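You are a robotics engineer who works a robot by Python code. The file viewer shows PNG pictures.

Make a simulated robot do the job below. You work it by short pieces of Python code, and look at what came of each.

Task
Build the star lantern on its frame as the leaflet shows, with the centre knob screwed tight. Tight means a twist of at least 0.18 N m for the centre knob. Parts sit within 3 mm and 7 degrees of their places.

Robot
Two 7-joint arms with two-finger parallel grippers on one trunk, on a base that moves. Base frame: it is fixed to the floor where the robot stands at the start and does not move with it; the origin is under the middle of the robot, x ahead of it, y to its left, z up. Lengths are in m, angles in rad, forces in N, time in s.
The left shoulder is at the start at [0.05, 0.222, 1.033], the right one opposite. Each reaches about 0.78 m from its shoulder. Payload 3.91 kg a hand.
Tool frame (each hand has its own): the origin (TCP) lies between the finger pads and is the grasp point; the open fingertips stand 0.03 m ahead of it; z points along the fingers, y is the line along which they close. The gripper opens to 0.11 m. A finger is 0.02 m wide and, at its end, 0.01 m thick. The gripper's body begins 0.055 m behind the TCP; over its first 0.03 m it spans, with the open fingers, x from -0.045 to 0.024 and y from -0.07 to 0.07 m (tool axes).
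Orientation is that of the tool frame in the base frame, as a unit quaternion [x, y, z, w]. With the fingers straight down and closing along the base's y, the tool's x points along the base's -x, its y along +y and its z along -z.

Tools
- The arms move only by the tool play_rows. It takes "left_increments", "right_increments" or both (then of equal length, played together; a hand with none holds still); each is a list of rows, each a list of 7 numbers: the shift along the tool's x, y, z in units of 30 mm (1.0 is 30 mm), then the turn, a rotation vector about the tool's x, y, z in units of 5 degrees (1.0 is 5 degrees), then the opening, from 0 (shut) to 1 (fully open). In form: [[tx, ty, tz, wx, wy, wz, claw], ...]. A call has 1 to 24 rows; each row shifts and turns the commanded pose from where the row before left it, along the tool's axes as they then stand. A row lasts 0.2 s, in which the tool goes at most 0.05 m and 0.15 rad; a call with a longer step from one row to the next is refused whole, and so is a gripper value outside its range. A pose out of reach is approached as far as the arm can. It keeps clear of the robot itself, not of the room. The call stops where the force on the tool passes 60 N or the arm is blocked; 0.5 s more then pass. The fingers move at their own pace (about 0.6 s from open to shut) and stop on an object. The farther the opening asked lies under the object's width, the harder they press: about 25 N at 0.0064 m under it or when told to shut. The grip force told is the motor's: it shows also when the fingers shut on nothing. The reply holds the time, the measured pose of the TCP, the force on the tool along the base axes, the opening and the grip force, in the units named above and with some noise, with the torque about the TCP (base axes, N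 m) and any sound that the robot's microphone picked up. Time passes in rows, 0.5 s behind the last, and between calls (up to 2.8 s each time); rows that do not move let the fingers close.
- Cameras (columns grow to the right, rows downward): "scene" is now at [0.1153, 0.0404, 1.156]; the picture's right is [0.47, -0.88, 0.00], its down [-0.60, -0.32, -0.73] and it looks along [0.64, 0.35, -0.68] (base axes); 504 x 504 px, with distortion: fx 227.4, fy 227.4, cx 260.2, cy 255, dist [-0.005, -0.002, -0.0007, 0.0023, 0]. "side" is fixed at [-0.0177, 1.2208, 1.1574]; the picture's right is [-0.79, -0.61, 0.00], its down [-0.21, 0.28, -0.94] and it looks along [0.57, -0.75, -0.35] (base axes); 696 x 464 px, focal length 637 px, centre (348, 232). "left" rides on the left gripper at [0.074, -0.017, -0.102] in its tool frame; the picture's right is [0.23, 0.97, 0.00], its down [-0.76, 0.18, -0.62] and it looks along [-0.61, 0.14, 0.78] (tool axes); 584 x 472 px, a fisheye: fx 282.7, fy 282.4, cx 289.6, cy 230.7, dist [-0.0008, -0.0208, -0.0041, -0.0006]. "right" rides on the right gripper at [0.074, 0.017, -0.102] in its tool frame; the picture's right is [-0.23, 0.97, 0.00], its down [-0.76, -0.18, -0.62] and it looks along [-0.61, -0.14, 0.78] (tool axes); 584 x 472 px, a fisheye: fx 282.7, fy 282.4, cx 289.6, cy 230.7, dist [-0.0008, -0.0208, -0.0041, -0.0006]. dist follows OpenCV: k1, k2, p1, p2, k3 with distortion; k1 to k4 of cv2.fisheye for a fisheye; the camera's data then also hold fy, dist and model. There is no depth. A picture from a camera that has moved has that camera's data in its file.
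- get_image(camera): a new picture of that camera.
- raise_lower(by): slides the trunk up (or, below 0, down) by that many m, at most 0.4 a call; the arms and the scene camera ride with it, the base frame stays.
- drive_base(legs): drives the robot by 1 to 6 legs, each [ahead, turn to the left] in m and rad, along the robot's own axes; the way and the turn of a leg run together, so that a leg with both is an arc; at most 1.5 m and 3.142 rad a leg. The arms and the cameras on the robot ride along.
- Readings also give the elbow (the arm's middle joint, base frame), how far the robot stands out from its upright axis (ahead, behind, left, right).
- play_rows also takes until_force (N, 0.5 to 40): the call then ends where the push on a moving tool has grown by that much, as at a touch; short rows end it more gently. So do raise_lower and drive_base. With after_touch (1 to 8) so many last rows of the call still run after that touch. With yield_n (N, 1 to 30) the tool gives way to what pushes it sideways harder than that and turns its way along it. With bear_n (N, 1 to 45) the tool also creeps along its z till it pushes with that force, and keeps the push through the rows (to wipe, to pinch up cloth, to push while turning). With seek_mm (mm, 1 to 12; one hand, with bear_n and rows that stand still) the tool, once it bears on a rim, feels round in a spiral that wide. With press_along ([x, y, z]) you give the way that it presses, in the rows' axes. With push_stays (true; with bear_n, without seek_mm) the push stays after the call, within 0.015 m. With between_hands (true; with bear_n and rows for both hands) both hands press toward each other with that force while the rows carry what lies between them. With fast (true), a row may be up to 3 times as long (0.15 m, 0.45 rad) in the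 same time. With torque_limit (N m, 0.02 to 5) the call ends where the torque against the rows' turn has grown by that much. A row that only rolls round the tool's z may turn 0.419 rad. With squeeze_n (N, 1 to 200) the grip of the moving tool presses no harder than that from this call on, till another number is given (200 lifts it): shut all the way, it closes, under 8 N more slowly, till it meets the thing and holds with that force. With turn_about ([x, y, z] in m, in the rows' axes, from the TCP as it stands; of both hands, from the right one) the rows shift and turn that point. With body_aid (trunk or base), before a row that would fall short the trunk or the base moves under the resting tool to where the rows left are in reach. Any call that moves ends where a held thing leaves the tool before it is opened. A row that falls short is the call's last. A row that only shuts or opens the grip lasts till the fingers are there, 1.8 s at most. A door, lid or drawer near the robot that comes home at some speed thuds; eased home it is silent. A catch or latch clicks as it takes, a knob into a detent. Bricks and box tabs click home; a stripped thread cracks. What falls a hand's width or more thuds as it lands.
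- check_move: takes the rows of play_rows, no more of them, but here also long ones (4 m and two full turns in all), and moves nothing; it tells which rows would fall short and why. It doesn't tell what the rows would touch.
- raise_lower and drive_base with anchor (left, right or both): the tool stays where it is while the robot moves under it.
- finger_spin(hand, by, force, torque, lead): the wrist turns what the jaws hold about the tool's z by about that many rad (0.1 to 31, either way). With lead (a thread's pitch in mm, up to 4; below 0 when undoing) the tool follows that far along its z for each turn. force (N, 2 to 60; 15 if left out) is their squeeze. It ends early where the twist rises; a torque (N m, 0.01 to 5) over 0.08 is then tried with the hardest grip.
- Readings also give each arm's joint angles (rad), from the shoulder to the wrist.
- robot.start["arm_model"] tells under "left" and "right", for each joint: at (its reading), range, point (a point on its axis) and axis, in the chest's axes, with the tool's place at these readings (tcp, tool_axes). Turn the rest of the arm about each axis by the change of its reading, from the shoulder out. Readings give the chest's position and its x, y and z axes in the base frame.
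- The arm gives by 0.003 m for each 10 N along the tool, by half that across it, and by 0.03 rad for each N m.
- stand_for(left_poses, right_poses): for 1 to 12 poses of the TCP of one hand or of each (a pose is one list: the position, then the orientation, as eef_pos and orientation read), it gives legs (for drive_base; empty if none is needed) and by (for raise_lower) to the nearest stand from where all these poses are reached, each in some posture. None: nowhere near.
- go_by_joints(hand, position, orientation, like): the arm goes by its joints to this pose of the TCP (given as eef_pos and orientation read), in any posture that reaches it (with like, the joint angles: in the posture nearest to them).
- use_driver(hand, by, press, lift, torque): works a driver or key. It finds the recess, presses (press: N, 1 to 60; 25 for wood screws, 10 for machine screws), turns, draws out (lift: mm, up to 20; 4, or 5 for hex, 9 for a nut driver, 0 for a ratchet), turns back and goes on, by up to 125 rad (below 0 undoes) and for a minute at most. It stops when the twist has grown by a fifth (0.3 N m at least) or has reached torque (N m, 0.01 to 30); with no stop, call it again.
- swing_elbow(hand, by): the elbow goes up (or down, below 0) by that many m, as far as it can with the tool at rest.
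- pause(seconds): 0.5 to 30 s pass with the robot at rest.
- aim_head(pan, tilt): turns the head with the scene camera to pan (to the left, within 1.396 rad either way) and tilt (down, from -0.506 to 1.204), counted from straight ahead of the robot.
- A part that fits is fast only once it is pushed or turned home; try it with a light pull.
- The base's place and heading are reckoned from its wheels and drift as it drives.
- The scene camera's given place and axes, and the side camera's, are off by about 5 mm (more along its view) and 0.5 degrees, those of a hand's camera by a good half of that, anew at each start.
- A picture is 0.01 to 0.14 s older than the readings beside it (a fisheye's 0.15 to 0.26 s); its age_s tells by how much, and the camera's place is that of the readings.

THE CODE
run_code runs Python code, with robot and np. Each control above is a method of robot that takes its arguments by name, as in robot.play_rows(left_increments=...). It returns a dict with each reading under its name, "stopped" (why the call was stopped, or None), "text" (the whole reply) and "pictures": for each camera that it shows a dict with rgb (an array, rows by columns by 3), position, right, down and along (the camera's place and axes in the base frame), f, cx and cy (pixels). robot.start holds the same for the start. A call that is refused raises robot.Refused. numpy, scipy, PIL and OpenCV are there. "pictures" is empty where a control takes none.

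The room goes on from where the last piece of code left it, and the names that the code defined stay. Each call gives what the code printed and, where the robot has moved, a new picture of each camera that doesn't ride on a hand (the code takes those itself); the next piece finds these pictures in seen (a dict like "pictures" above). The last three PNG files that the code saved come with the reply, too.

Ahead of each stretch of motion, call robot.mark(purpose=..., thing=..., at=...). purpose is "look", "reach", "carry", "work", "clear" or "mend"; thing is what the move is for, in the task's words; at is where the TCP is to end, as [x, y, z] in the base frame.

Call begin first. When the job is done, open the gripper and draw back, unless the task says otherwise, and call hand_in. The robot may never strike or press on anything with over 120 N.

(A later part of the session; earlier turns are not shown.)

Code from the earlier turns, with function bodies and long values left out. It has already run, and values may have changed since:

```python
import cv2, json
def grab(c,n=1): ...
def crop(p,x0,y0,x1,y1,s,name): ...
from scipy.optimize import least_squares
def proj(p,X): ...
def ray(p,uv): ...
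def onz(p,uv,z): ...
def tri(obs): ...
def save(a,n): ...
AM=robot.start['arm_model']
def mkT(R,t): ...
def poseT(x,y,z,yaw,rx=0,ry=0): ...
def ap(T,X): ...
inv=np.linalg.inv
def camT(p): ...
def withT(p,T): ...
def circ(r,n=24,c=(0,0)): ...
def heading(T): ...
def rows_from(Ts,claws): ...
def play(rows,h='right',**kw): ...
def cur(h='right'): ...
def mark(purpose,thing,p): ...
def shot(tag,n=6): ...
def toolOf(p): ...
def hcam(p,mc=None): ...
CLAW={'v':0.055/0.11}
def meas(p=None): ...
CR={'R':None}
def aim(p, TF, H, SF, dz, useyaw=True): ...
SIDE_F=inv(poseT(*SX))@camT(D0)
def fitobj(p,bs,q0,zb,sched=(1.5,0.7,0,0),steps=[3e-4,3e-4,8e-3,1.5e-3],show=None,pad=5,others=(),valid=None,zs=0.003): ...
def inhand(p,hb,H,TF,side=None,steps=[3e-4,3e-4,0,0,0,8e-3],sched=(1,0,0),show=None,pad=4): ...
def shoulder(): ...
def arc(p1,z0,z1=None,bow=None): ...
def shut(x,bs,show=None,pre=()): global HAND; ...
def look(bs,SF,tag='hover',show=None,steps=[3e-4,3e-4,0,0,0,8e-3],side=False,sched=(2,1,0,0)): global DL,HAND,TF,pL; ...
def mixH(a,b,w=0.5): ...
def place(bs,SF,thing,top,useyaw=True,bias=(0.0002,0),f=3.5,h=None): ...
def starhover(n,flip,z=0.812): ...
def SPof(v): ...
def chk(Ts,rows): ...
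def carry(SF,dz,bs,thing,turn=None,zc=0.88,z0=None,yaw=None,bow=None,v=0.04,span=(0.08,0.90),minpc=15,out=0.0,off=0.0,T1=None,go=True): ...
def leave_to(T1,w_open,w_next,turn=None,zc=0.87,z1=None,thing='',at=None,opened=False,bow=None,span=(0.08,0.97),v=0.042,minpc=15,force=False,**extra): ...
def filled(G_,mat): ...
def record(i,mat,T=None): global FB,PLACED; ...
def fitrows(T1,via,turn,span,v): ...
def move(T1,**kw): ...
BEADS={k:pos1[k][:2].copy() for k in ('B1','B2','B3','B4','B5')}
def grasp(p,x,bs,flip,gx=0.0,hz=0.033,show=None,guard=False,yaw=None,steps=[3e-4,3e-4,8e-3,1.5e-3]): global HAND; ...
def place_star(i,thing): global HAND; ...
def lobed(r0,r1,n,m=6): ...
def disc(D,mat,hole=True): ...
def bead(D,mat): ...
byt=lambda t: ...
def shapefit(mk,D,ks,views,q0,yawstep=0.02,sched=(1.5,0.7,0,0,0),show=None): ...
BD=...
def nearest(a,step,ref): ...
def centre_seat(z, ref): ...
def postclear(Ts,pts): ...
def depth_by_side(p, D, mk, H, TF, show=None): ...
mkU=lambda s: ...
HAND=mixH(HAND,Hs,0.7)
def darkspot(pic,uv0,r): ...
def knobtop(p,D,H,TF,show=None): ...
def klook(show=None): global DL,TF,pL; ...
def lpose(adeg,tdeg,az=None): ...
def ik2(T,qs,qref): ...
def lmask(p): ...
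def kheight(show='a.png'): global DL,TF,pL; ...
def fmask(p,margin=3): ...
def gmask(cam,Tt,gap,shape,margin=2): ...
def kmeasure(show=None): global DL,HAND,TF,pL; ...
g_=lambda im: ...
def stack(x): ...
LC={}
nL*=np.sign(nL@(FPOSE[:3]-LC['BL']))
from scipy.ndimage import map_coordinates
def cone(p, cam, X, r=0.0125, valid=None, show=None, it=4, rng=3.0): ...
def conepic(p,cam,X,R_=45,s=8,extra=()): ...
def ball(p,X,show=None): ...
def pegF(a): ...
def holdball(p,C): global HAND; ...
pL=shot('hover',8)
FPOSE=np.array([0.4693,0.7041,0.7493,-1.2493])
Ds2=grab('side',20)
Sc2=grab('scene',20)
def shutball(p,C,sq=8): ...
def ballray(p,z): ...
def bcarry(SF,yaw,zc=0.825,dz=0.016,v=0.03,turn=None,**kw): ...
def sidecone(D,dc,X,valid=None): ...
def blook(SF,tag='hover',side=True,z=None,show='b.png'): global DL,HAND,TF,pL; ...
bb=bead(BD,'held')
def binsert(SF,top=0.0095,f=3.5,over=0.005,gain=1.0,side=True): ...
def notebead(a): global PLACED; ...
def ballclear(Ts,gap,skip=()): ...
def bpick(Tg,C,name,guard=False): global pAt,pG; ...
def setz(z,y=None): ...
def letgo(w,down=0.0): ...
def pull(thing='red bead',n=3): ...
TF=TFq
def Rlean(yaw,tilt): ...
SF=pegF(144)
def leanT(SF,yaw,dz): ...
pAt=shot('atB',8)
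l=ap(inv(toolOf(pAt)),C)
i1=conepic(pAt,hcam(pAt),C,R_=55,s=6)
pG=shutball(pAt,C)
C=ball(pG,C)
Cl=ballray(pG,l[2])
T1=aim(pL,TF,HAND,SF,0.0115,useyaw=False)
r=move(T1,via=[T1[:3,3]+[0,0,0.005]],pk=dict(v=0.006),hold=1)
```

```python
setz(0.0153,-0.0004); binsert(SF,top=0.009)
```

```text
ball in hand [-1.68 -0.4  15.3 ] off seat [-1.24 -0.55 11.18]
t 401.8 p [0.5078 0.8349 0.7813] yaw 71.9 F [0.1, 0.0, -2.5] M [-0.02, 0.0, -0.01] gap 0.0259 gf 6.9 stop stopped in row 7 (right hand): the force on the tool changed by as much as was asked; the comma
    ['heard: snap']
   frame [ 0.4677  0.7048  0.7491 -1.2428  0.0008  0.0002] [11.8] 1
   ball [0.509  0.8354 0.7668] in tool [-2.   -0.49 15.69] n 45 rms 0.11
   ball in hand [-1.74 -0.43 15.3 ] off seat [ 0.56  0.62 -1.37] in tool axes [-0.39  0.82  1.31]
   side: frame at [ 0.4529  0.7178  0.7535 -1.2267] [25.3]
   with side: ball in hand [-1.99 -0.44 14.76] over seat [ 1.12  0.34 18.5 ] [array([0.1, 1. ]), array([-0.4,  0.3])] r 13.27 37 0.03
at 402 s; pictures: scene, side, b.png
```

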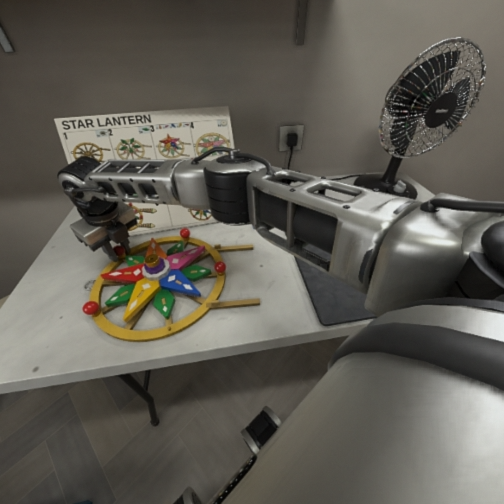

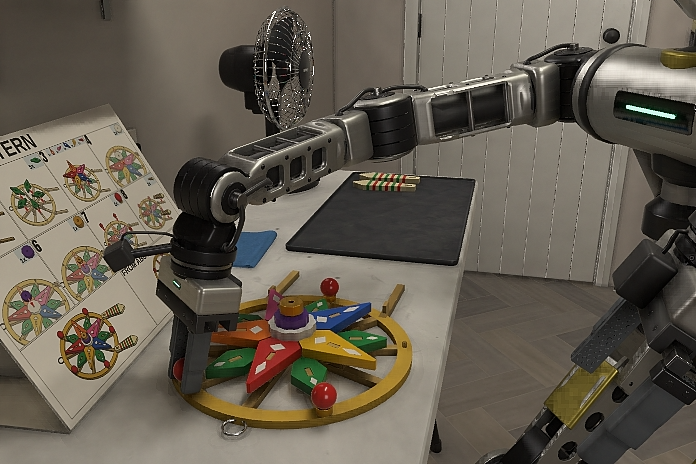

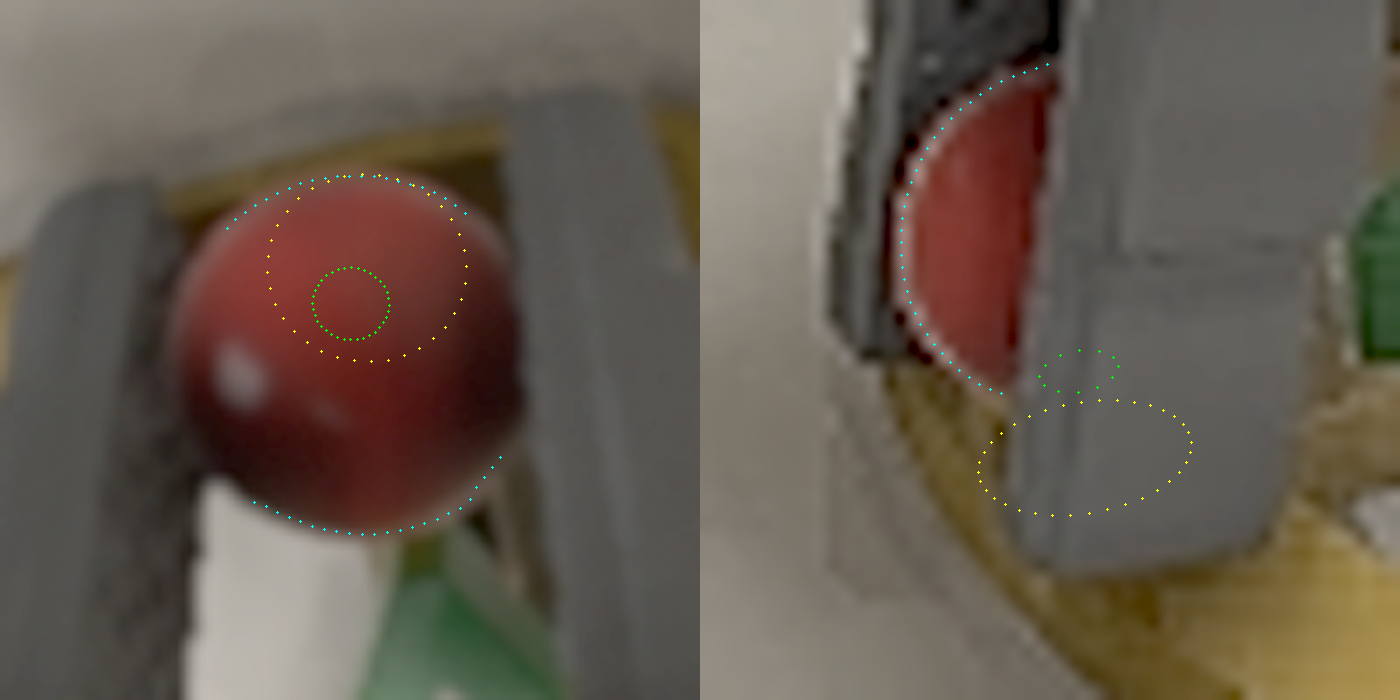

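```python
notebead(144)
save(crop(Ds2,170,0,350,230,5,None),'a.png'); save(crop(Sc2,260,25,500,225,5,None),'b.png')
print([ (np.round(j['range'],2)) for j in AM['right']['joints']] if 'joints' in AM['right'] else AM['right'])
```

```text
{'at': [1.92196, 0.10856, -1.22766, 1.33465, -1.29119, 2.00503, -1.79228], 'range': [[-1.15192, 2.96706], [-0.40143, 2.56563], [-2.56563, 2.56563], [0.03491, 2.51327], [-2.86234, 2.86234], [-2.00713, 2.00713], [-3.00197, 3.00197]], 'point': [[0.05, -0.1578, 0.0], [0.05, -0.2222, 0.0], [0.1333, -0.2319, 0.0305], [0.3274, -0.2358, 0.1088], [0.364, -0.1607, 0.1526], [0.403, 0.0126, 0.2351], [0.403, 0.0126, 0.1801]], 'axis': [[0.0, -1.0, 0.0], [0.344, 0.0, -0.939], [0.9334, -0.1084, 0.342], [-0.3582, -0.3344, 0.8717], [0.1991, 0.8848, 0.4213], [-0.9756, 0.2196, -0.0001], [0.0003, 0.0006, -1.0]], 'slides': [False, False, False, False, False, False, False], 'tcp': [0.403, 0.0127, 0.0451], 'tool_axes': [[-1.0, -0.0002, -0.0003], [-0.0002, 1.0, 0.0006], [0.0003, 0.0006, -1.0]]}
at 402 s; pictures: a.png, b.png
```

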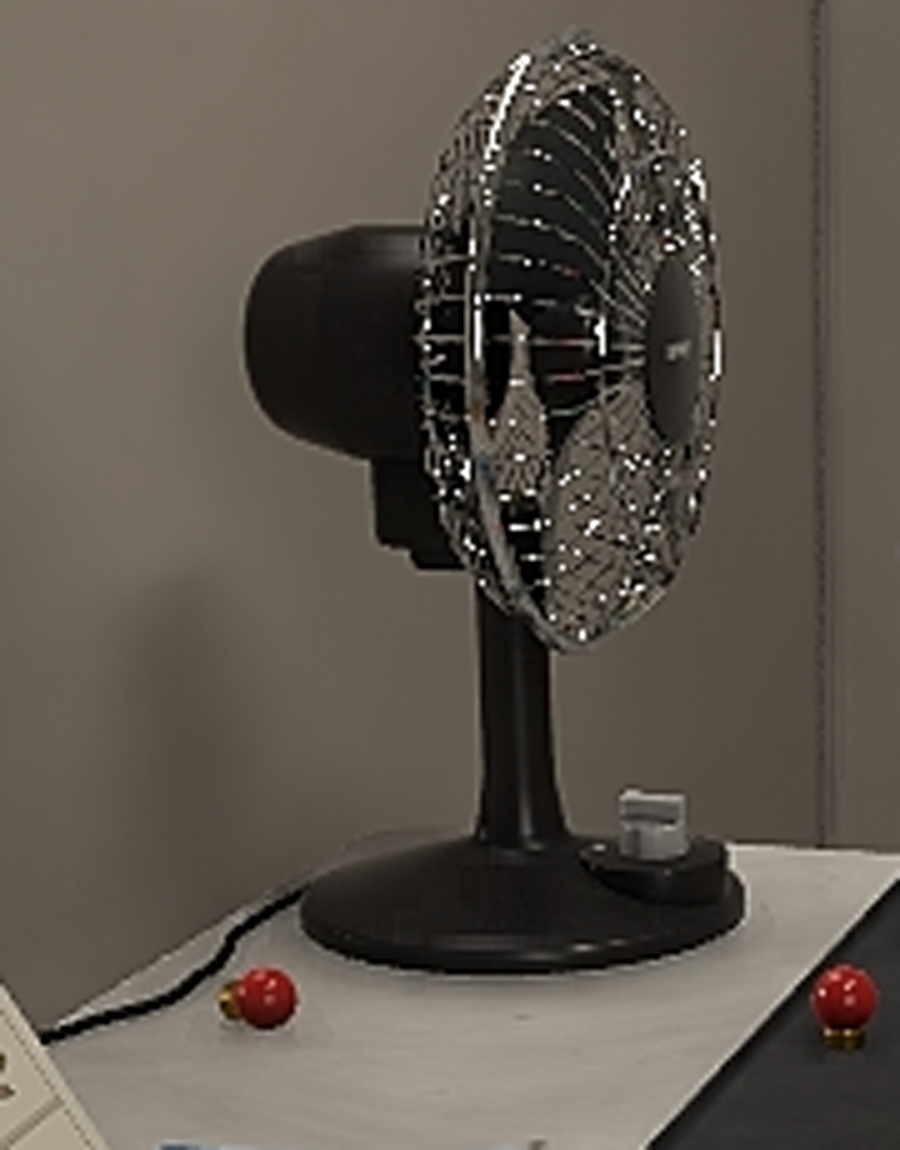

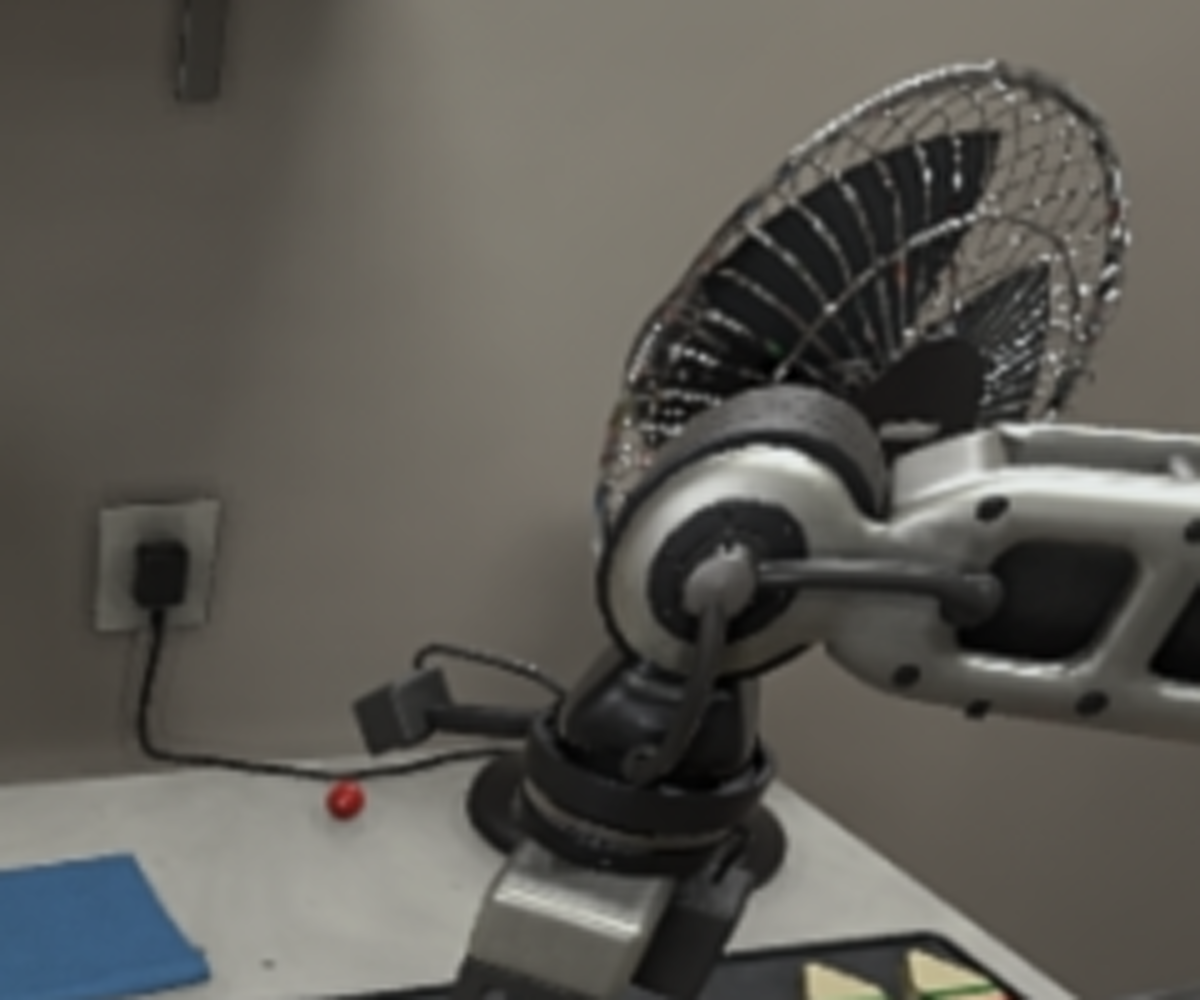

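```python
logo,rs=tri([(Ds2,np.array([305.3,69.7])),(Sc2,np.array([441.1,110.5]))]); print('logo',logo,rs)
fb,rs=tri([(Ds2,np.array([274,180.5])),(Sc2,np.array([384.5,189]))]); print('fan base',fb,rs,'radius',44.5/637*np.dot(fb-Ds2['position'],Ds2['along']))
for uv in ([260+150/5,25+755/5],[260+345/5,25+777/5],[260+490/5,25+752/5]): print('cable',onz(Sc2,np.array(uv)-0.5,0.735))
for uv in ([260,25+785/5],[260+400/5,25+758/5]): print('back edge',onz(Sc2,np.array(uv)-0.5,0.733))
# the bead by the calibrated side camera, on the table plane
dc=withT(Ds2,poseT(0.4693,0.7041,0.7493,-1.2493)@inv(poseT(0.4541,0.7173,0.7535,-1.2245))@camT(Ds2)); print('bead by side',onz(dc,np.array([190+465/14-0.5,175+345/14-0.5]),0.753),'by scene',onz(Sc2,np.array([300+467/16-0.5,165+(1015-700)/16-0.5]),0.753),onz(Sc2,np.array([300+467/16-0.5,165+(1015-700)/16-0.5]),0.747))
fdir=(logo-fb)[:2]/np.linalg.norm((logo-fb)[:2]); FANC=logo-np.r_[fdir,0]*0.045; print('cage centre',FANC,fdir)
HP=np.array([[x,y,z] for x in(-0.01,0.01) for y in(-0.035,0.035) for z in(0.03,-0.05)]+[[x,y,z] for x in(-0.045,0.024) for y in(-0.07,0.07) for z in(-0.055,-0.11)]+[[x,y,z] for x in(0.06,0.12) for y in(-0.005,0.045) for z in(-0.09,-0.15)]+[[0.06*np.cos(a),0.06*np.sin(a),z] for a in np.arange(8)*np.pi/4 for z in(-0.15,-0.24)])
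def roomclear(Ts):
    e1=LC['BL']-LC['BR']; L1=np.linalg.norm(e1); e1=e1/L1; e2=np.cross(nL,e1); e2*=np.sign(e2[2]); L2=(LC['TR']-LC['BR'])@e2; out=dict(leaflet=9,fan=9,fanbase=9,stack=9,table=9,left=9)
    for A,B_ in zip(Ts[:-1],Ts[1:]):
        for t in np.linspace(0,1,4):
            X=ap(A,HP)*(1-t)+ap(B_,HP)*t; q=X-LC['BR']; l=np.c_[q@e1,q@e2,q@nL]
            out['leaflet']=min(out['leaflet'],np.linalg.norm(l-np.clip(l,[0,0,-0.2],[L1,L2,0]),axis=1).min())
            q=X-FANC; ax=q[:,:2]@fdir; rr=np.sqrt(np.maximum((q**2).sum(1)-ax**2,0)); out['fan']=min(out['fan'],np.hypot(np.maximum(rr-0.145,0),np.maximum(np.abs(ax)-0.05,0)).min())
            out['fanbase']=min(out['fanbase'],np.hypot(np.maximum(np.linalg.norm(X[:,:2]-fb[:2],axis=1)-0.11,0),np.maximum(X[:,2]-0.80,0)).min())
            out['stack']=min(out['stack'],np.hypot(np.maximum(np.linalg.norm(X[:,:2]-FPOSE[:2],axis=1)-0.03,0),np.maximum(X[:,2]-0.812,0)).min()); out['table']=min(out['table'],X[:,2].min()-0.7395)
            out['left']=min(out['left'],np.linalg.norm(X-cur('left')[:3,3],axis=1).min())
    return {k:round(float(v)*1000) for k,v in out.items()}
CR['R']=Rlean(np.rad2deg(heading(meas())),13)
R=Rlean(10,50); Bc=np.array([1.0,0.33,0.753]); Tg=mkT(R,Bc-0.021*R[:,2]); T1=mkT(R,Tg[:3,3]-0.045*R[:,2]+[0,0,0.025]); M=meas()[:3,3]
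via=[M+[0,0,0.11]]*2+[[0.49,0.74,0.89],[0.52,0.50,0.89],[0.66,0.33,0.88],[0.85,0.32,0.84]]
pk,Ts,rows,ex=fitrows(T1,via,None,(0.2,0.92),0.04); print(len(rows),pk,ex,ballclear(Ts,0.04),roomclear(Ts),roomclear([T1,Tg]))
print(robot.check_move(right_increments=rows[:-2]+rows_from([T1,Tg],[0.3]))['text']); print(np.array([T[:3,3] for T in Ts])[::2])
```

```text
logo [0.9561 0.106  1.0045] [array([-0.3, -1.4]), array([-0.5,  1.4])]
fan base [1.042  0.1331 0.7349] [array([-0.2, -0.4]), array([-0. ,  0.3])] radius 0.10902900617265031
cable [1.0766 0.49   0.735 ]
cable [1.0722 0.3357 0.735 ]
cable [1.1421 0.2214 0.735 ]
back edge [1.0042 0.5981 0.733 ]
back edge [1.1196 0.2923 0.733 ]
bead by side [0.975  0.3375 0.753 ] by scene [1.0006 0.3379 0.753 ] [1.0127 0.3367 0.747 ]
cage centre [0.999  0.1195 1.0045] [-0.9539 -0.3002]
24 {'turn': None, 'rot_span': (0.2, 0.92), 'v': 0.041600000000000005, 'w': 0.18} {} {144: np.float64(5.1)} {'leaflet': 59, 'fan': 20, 'fanbase': 59, 'stack': 42, 'table': 12, 'left': 337} {'leaflet': 243, 'fan': 20, 'fanbase': 37, 'stack': 452, 'table': 0, 'left': 805}
every row is in reach
[[0.5089 0.8336 0.7825]
 [0.5085 0.8296 0.8433]
 [0.5109 0.7644 0.8822]
 [0.526  0.6845 0.8863]
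 [0.5516 0.6072 0.885 ]
 [0.5872 0.5341 0.8812]
 [0.6332 0.4672 0.8752]
 [0.6899 0.4095 0.867 ]
 [0.7567 0.3643 0.8564]
 [0.8313 0.3348 0.8433]
 [0.9103 0.322  0.8283]
 [0.9502 0.3212 0.8204]]
at 402 s; pictures: scene, side
```

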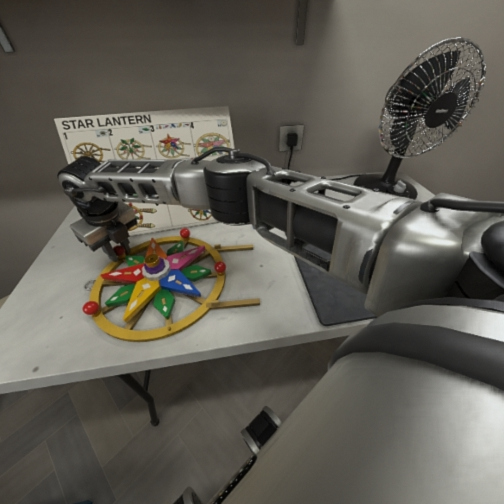

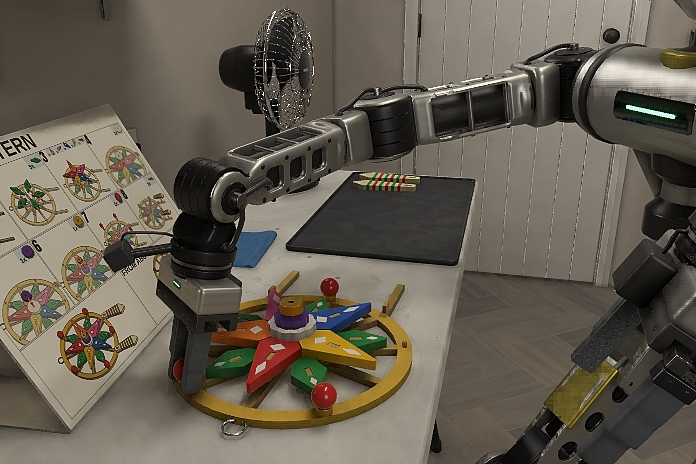

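```python
R=Rlean(6,50); Bc=np.array([1.0,0.3365,0.753]); Tg=mkT(R,Bc-0.021*R[:,2]); T1=mkT(R,Tg[:3,3]-0.05*R[:,2]+[0,0,0.014]); M=meas()[:3,3]
via=[M+[0,0,0.11]]*2+[[0.49,0.74,0.89],[0.51,0.50,0.89],[0.65,0.34,0.88],[0.84,0.335,0.835]]
pk,Ts,rows,ex=fitrows(T1,via,None,(0.2,0.9),0.04); t=chk(Ts,rows); print(len(rows),pk,ex,ballclear(Ts,0.04),roomclear(Ts),t)
if 'every row' in t:
    letgo(0.040)
    mark('mend','red bead',Tg[:3,3]); r=move(T1,claw=0.044/0.11,via=via,hold=2,pk=pk,**ex); print(r['right_joint angles'])
    p=shot('overLost',10); save(cv2.resize(p['rgb'],None,fx=2,fy=2,interpolation=cv2.INTER_CUBIC),'a.png')
```

```text
24 {'turn': None, 'rot_span': (0.2, 0.9), 'v': 0.041600000000000005, 'w': 0.18} {} {144: np.float64(5.1)} {'leaflet': 59, 'fan': 32, 'fanbase': 68, 'stack': 42, 'table': 12, 'left': 337} every row is in reach
t 402.4 p [0.5088 0.8356 0.7829] yaw 71.9 F [0.4, -0.3, 0.0] M [-0.03, 0.01, -0.01] gap 0.0398 gf 0.1 stop 
t 407.4 p [0.9441 0.3339 0.8044] yaw 5.4 F [-0.3, -0.3, 0.6] M [0.03, 0.01, 0.0] gap 0.0439 gf 0.1 stop 
[1.241, 1.367, -1.562, 1.107, -2.267, 0.607, 1.07]
at 407 s; pictures: scene, side, a.png
```

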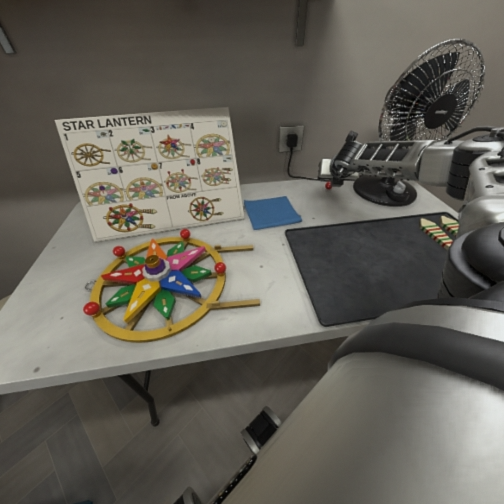

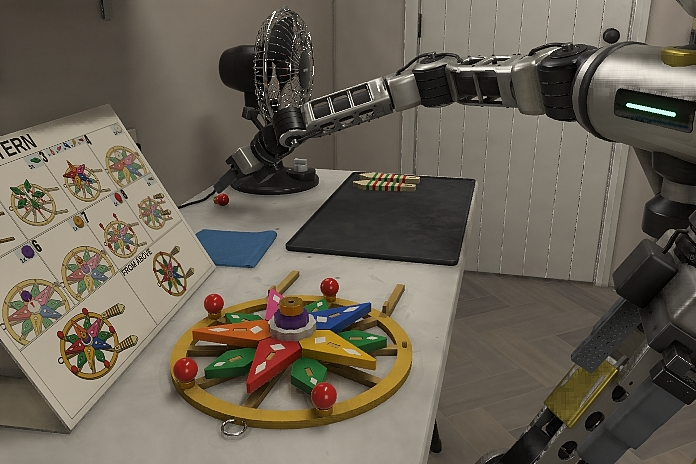

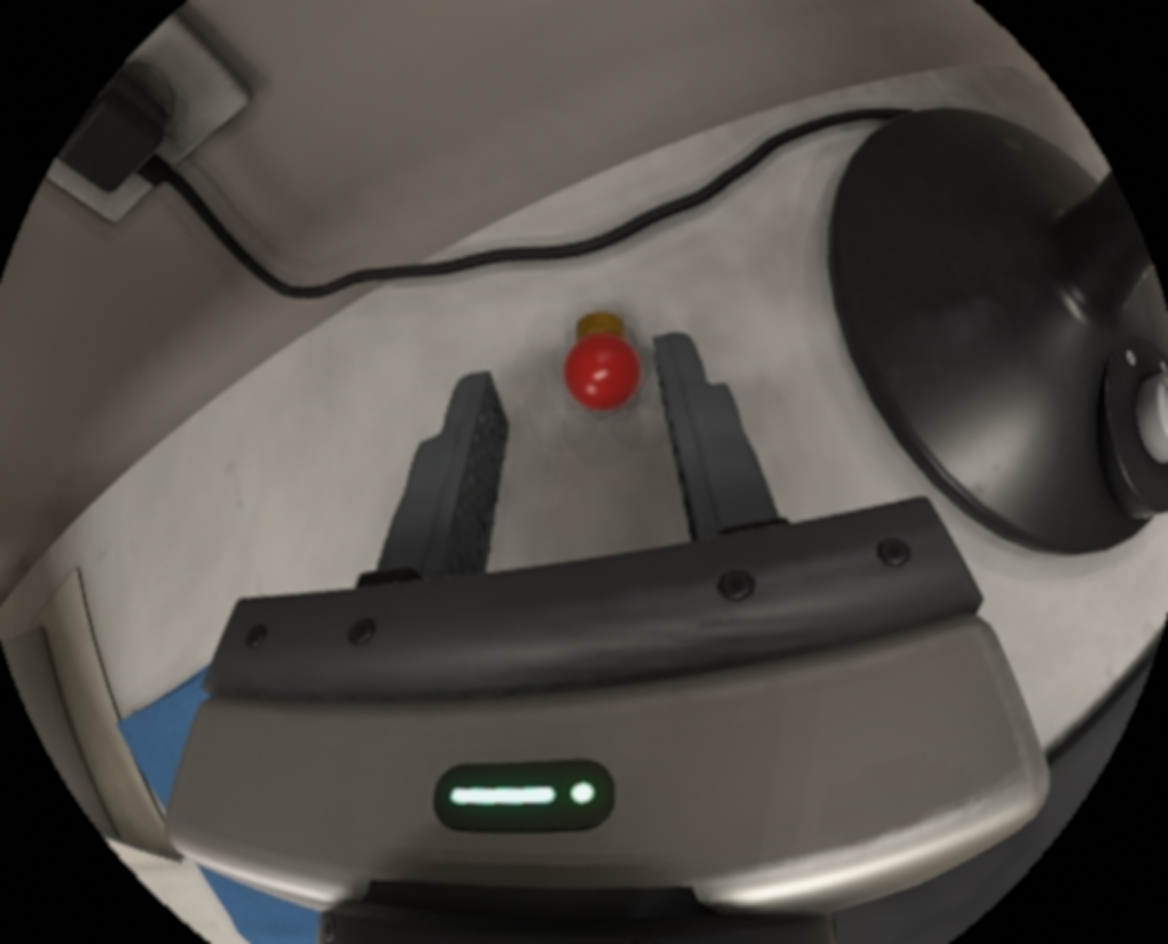

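```python
C=ball(p,np.array([0.99,0.333,0.753])); cam=hcam(p)
def axisT(C,psi,phi):
    # bead frame (origin at the collar's foot, z toward the ball); collar points along heading psi, phi under the level
    d=np.array([np.cos(psi)*np.cos(phi),np.sin(psi)*np.cos(phi),-np.sin(phi)]); z=-d; y=np.array([-np.sin(psi),np.cos(psi),0]); x=np.cross(y,z)
    return mkT(np.stack([x,y,z],1),C+d*BD['zc'])
def collarpts(p,cam,T,cr,valid=None,W=3.5):
    im=p['rgb'].astype(np.float32); C=ap(T,[0,0,BD['zc']]); a=C-cam['position']; al=np.arcsin(0.0135/np.linalg.norm(a)); a/=np.linalg.norm(a)
    P_=proj(cam,ap(T,np.vstack([np.c_[circ(cr,72),np.full(72,z)] for z in (0,0.009)]))); H=cv2.convexHull(P_.astype(np.float32))[:,0].astype(float); cen=H.mean(0)
    H=np.vstack([H,H[:1]]); s=np.r_[0,np.cumsum(np.linalg.norm(np.diff(H,axis=0),axis=1))]; u=np.arange(0,s[-1],1.0); Q=np.c_[np.interp(u,s,H[:,0]),np.interp(u,s,H[:,1])]
    Tn=np.roll(Q,-1,0)-np.roll(Q,1,0); N=np.c_[Tn[:,1],-Tn[:,0]]; N/=np.linalg.norm(N,axis=1,keepdims=True); N*=np.sign(((Q-cen)*N).sum(1))[:,None]
    t=np.arange(-W,W+0.01,0.125); UV=Q[:,None]+t[None,:,None]*N[:,None]; ok=np.arccos(np.clip(ray(cam,UV[:,0])@a,-1,1))>al+1.0/cam['f']
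    if valid is not None: ok&=map_coordinates(valid.astype(np.float32),[UV[...,1],UV[...,0]],order=1).min(1)>0.5
    g=map_coordinates(im[...,2],[UV[...,1],UV[...,0]],order=1); gi=g[:,:6].mean(1); go=g[:,-6:].mean(1); ok&=(go-gi)>15
    e=t[0]+np.clip((g-go[:,None])/np.minimum(gi-go,-1e-3)[:,None],-0.1,1.1).mean(1)*(t[-1]-t[0])
    return (Q+e[:,None]*N)[ok]
def collarfit(p,cam,C,mk,x0,prior,valid=None,show=None):
    # x: two angles for mk, then the collar's radius
    x=np.array(x0,float)
    for k in range(5):
        E=collarpts(p,cam,mk(x),x[2],valid,W=5 if k<2 else 3)
        def f(x):
            H=cv2.convexHull(proj(cam,ap(mk(x),np.vstack([np.c_[circ(x[2],72),np.full(72,z)] for z in (0,0.009)]))).astype(np.float32))
            return np.r_[[cv2.pointPolygonTest(H,(float(q[0]),float(q[1])),True) for q in E],(x-x0)/prior*0.3]
        so=least_squares(f,x,loss='soft_l1',f_scale=0.3,diff_step=None,jac=lambda x:np.stack([(f(x+d)-f(x-d))/(2*d.max()) for d in np.diag([0.004,0.004,1e-4])],1)); x=so.x
    print('   collar',np.rad2deg(x[:2]).round(2),round(x[2]*1000,2),'n',len(E),'rms',np.sqrt(np.mean(so.fun**2)).round(2))
    if show:
        cone.pts=np.vstack([cone.pts,E]); save(conepic(p,cam,C,R_=55,s=8,extra=[(ap(mk(x),np.c_[circ(x[2],48),np.zeros(48)]),(255,255,0))]),show)
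    return x
xc=collarfit(p,cam,C,lambda x:axisT(C,x[0],x[1]),[np.deg2rad(-5),np.deg2rad(14),0.0085],np.array([1,0.3,0.001]),fmask(p,1),'b.png')
Ds3=grab('side',16); print(tri([(cam,proj(cam,C)),(withT(Ds3,poseT(*FPOSE)@SIDE_F),np.array([222.7,199.1]))]))
```

```text
ball [0.9841 0.3339 0.7478] in tool [-18.98   4.1   66.19] n 90 rms 0.08
   collar [ 1.24 10.99] 8.52 n 39 rms 0.06
(array([0.9838, 0.3345, 0.7522]), [array([-1.7, -1.8]), array([0.8, 0.2])])
at 407 s; pictures: b.png
```

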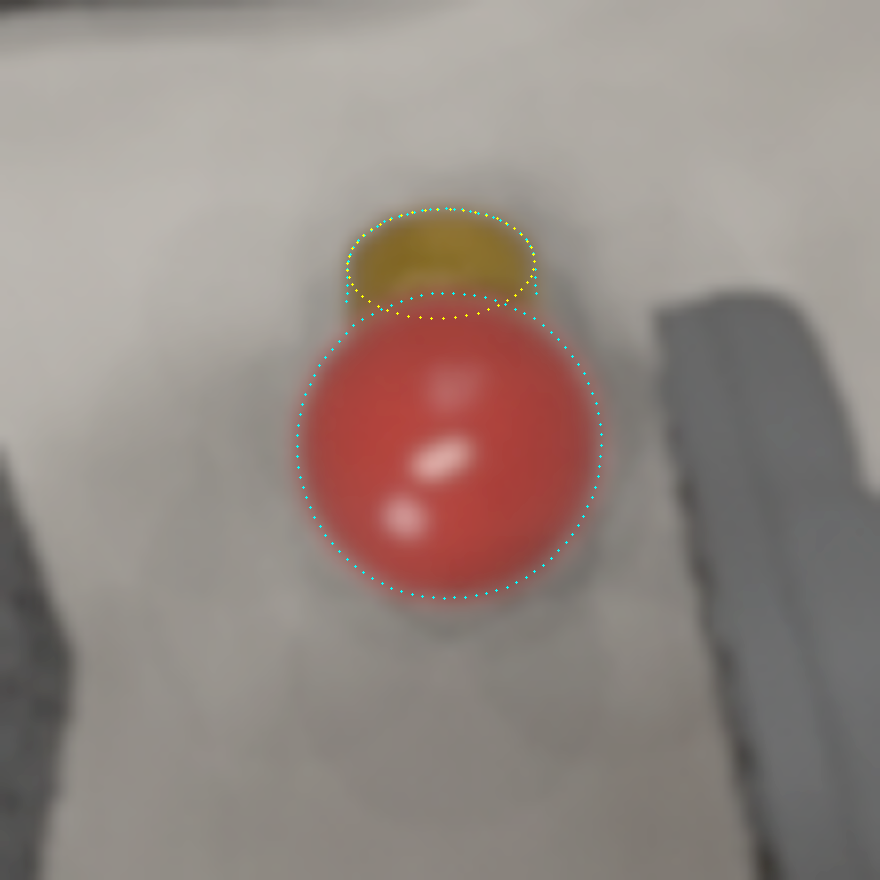

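```python
C=cam['position']+ball.a*(0.7522-cam['position'][2])/ball.a[2]; print(C)
R=Rlean(np.rad2deg(xc[0]),50); Tg=mkT(R,C-R@np.array([-0.0007,-0.0003,0.0207])); T1=mkT(R,Tg[:3,3]+[0,0,0.009]); via=[T1[:3,3]+[-0.012,0,0.014]]
Ts,rows=move(T1,via=via,pk=dict(v=0.012),hold=2,dry=True); print(roomclear(Ts),ballclear(Ts,0.044),robot.check_move(right_increments=rows+rows_from([T1,Tg],[0.4]))['text'])
r=move(T1,via=via,pk=dict(v=0.012),hold=2); print(r['right_joint angles'])
p=shot('nearLost',10); cam=hcam(p); C2=ball(p,C); Cz=cam['position']+ball.a*(0.7522-cam['position'][2])/ball.a[2]; print(Cz,ap(inv(toolOf(p)),Cz)*1000)
xc=collarfit(p,cam,C2,lambda x:axisT(C2,x[0],x[1]),[xc[0],np.deg2rad(14),0.0085],np.array([1,0.3,0.001]),fmask(p,1),'b.png'); print(np.rad2deg(heading(toolOf(p))))
```

```text
[0.9824 0.3333 0.7522]
{'leaflet': 219, 'fan': 36, 'fanbase': 61, 'stack': 419, 'table': 9, 'left': 786} {} every row is in reach
t 408.8 p [0.9675 0.3336 0.7757] yaw 0.5 F [0.2, 0.0, 0.1] M [0.02, -0.01, -0.01] gap 0.0439 gf 0.1 stop 
[1.19, 1.225, -1.566, 0.869, -2.243, 0.564, 1.096]
   ball [0.9839 0.3325 0.7496] in tool [-10.63  -0.9   30.27] n 90 rms 0.12
[0.9831 0.3321 0.7522] [-9.1304 -0.575  27.9604]
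   collar [1.08 9.64] 8.6 n 49 rms 0.11
0.527418824645728
at 409 s; pictures: scene, side, b.png
```

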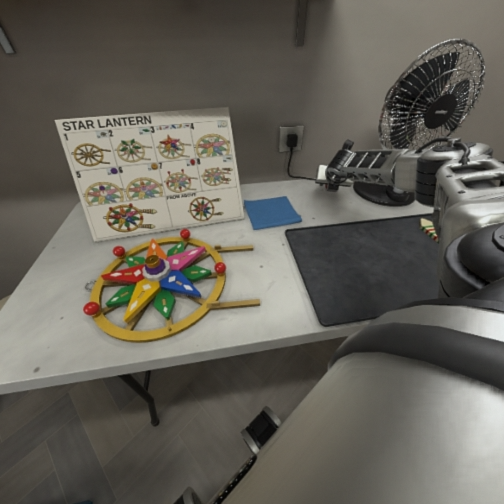

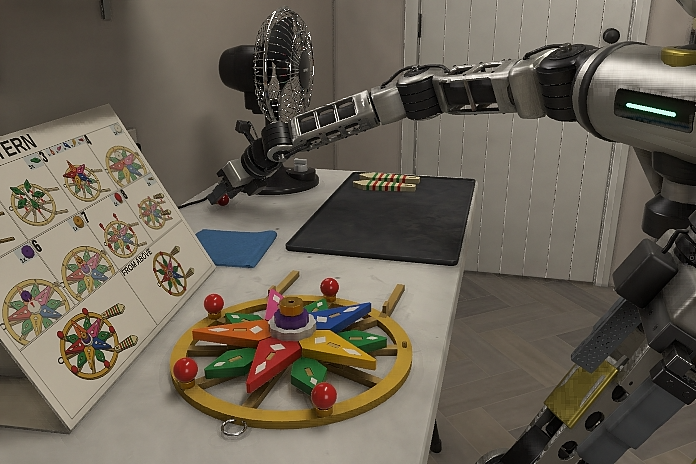

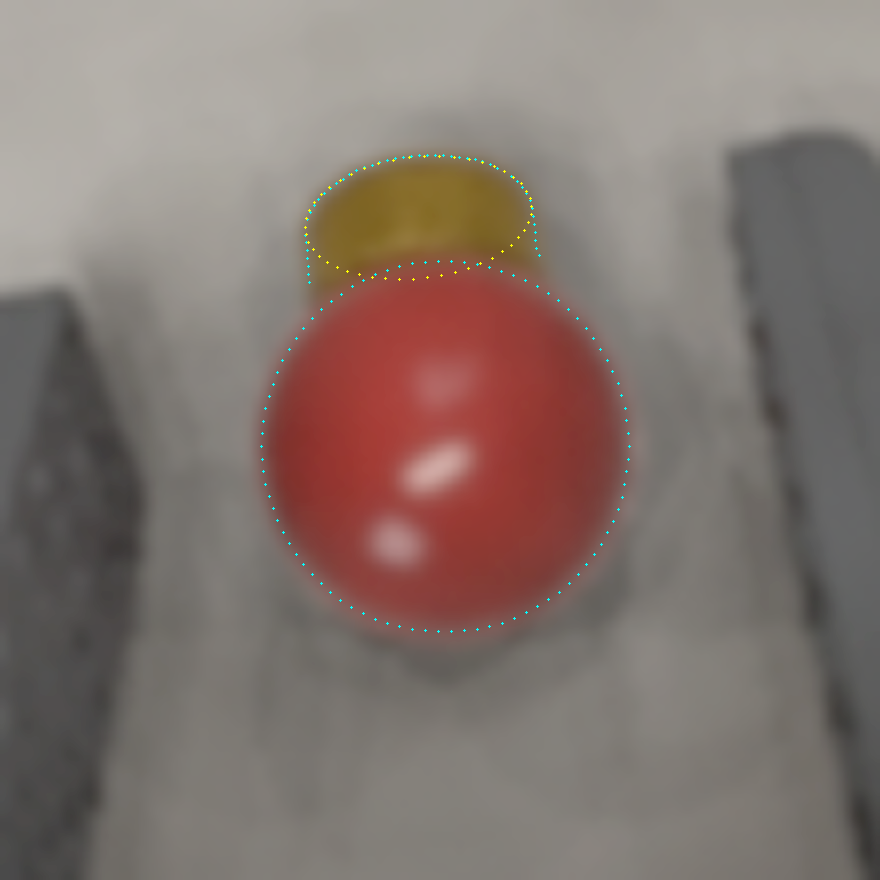

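```python
def wrow(v,c=None): l=CR['R'].T@np.array(v,float)/0.03; return [float(l[0]),float(l[1]),float(l[2]),0,0,0,CLAW['v'] if c is None else c]
rows=[wrow([0,0,-0.0035])]*2+[wrow([0,0,-0.0013])]*7+[wrow([0,0,0.0008])]
r=play(rows,until_force=2.5,after_touch=1)
pAt=shot('atB',10); cam=hcam(pAt); C2=ball(pAt,C); print(ballray(pAt,0.0207)*1000,ballray(pAt,0.019)*1000)
xc=collarfit(pAt,cam,C2,lambda x:axisT(C2,x[0],x[1]),[xc[0],np.deg2rad(14),0.0085],np.array([1,0.3,0.001]),fmask(pAt,1),'b.png'); print(np.rad2deg(heading(toolOf(pAt))))
Dq=grab('side',12); crop(Dq,195,165,255,215,14,'a.png')
```

```text
t 410.8 p [0.9683 0.3331 0.7666] yaw 0.5 F [0.2, 0.4, 0.6] M [0.0, 0.01, 0.0] gap 0.0439 gf 0.0 stop 
    ['a touch in row 6; it went on from row 10']
   ball [0.9835 0.3323 0.7484] in tool [-4.65  0.14 24.37] n 90 rms 0.12
[-2.3324  0.6594 20.7   ] [-1.2568  0.898  19.    ]
   collar [ 1.2  11.03] 8.61 n 51 rms 0.1
0.5326254361524932
at 411 s; pictures: scene, side, b.png, a.png
```

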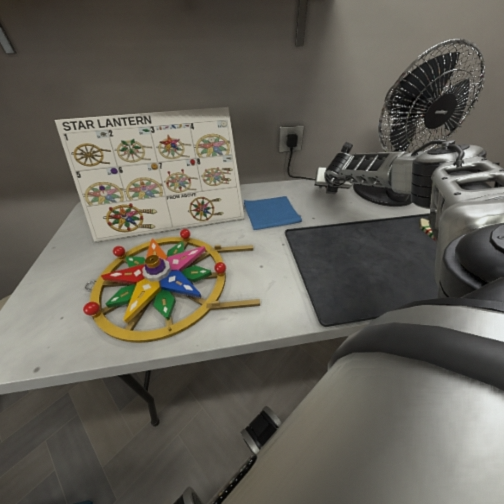

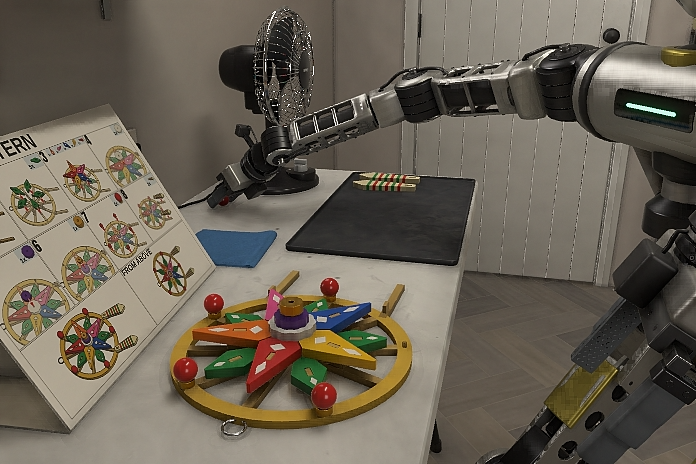

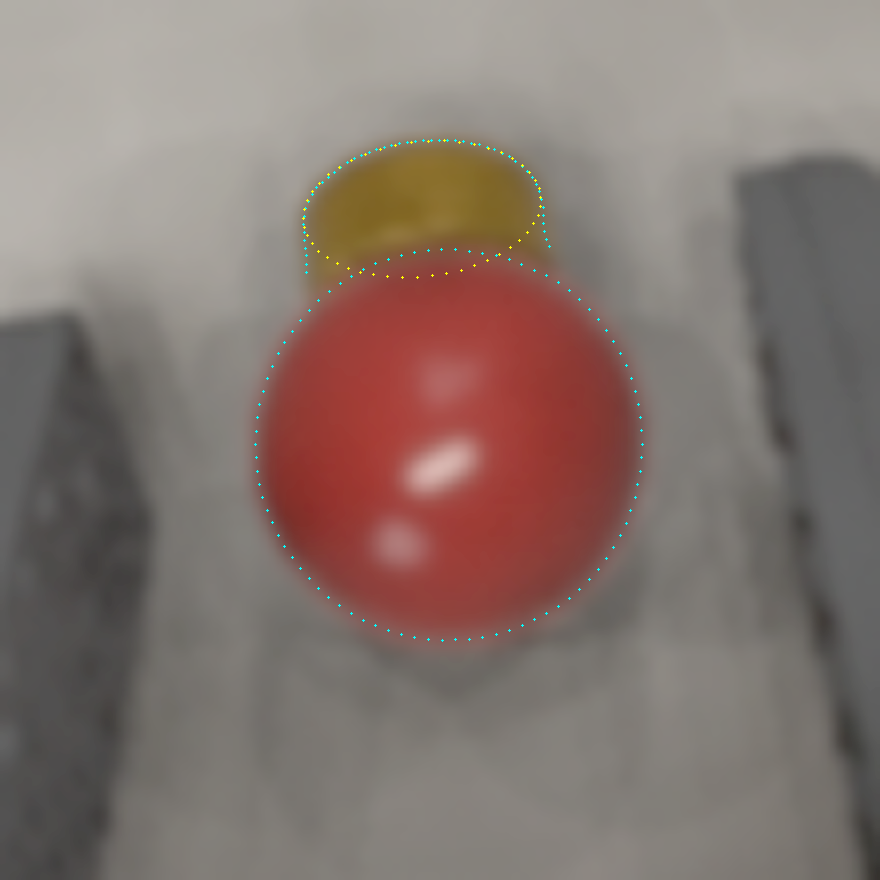

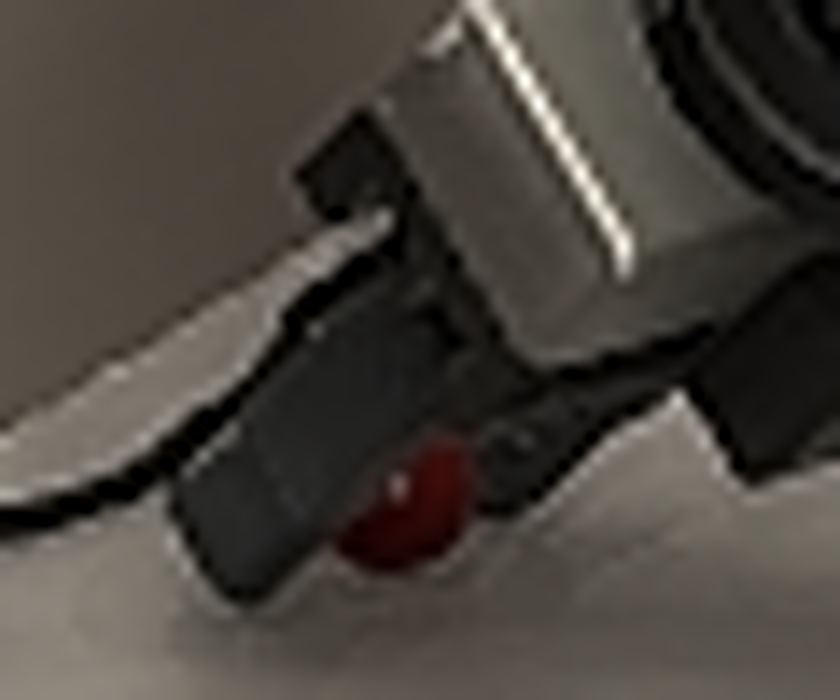

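```python
r=play([[0,0,0,0,0,0,0]],squeeze_n=8); CLAW['v']=0.0
pG=shot('grip',10); C2=ball(pG,C); print(ballray(pG,0.0197)*1000); i1=conepic(pG,hcam(pG),C2,R_=55,s=6)
if 0.024<r['right_finger_gap']<0.028:
    r=play([wrow([-0.001,0,0.004]),wrow([-0.002,0,0.005]),wrow([-0.002,0,0.004]),wrow([0,0,0])])
    p=shot('lifted',10); C2=ball(p,ap(toolOf(p),[-0.0017,0,0.0197])); Cl=ballray(p,0.0197); print(Cl*1000); cam=hcam(p); Tt=toolOf(p); C2=ap(Tt,Cl)
    BD['zc']=0.0199
    xc=collarfit(p,cam,C2,lambda x:axisT(C2,x[0],x[1]),[xc[0],np.deg2rad(14),0.0085],np.array([1,0.3,0.001]),fmask(p,1),'b.png'); print(np.rad2deg(heading(Tt)))
save(i1,'a.png')
```

```text
t 412.6 p [0.9683 0.3331 0.7665] yaw 0.5 F [-0.3, 0.2, -0.3] M [-0.02, 0.03, 0.03] gap 0.0258 gf 6.7 stop 
   ball [0.9833 0.3331 0.7508] in tool [-2.89 -0.57 22.66] n 45 rms 0.09
[-1.0311 -0.1316 19.7   ]
t 413.5 p [0.9623 0.3332 0.7828] yaw 0.6 F [-0.5, -0.5, -0.1] M [0.01, 0.0, 0.0] gap 0.0258 gf 6.8 stop 
   ball [0.978  0.3323 0.7682] in tool [-2.21 -0.5  21.79] n 45 rms 0.14
[-0.9029 -0.1911 19.7   ]
   collar [ 1.22 19.28] 8.38 n 48 rms 0.11
0.5700345706210983
at 414 s; pictures: scene, side, b.png, a.png
```

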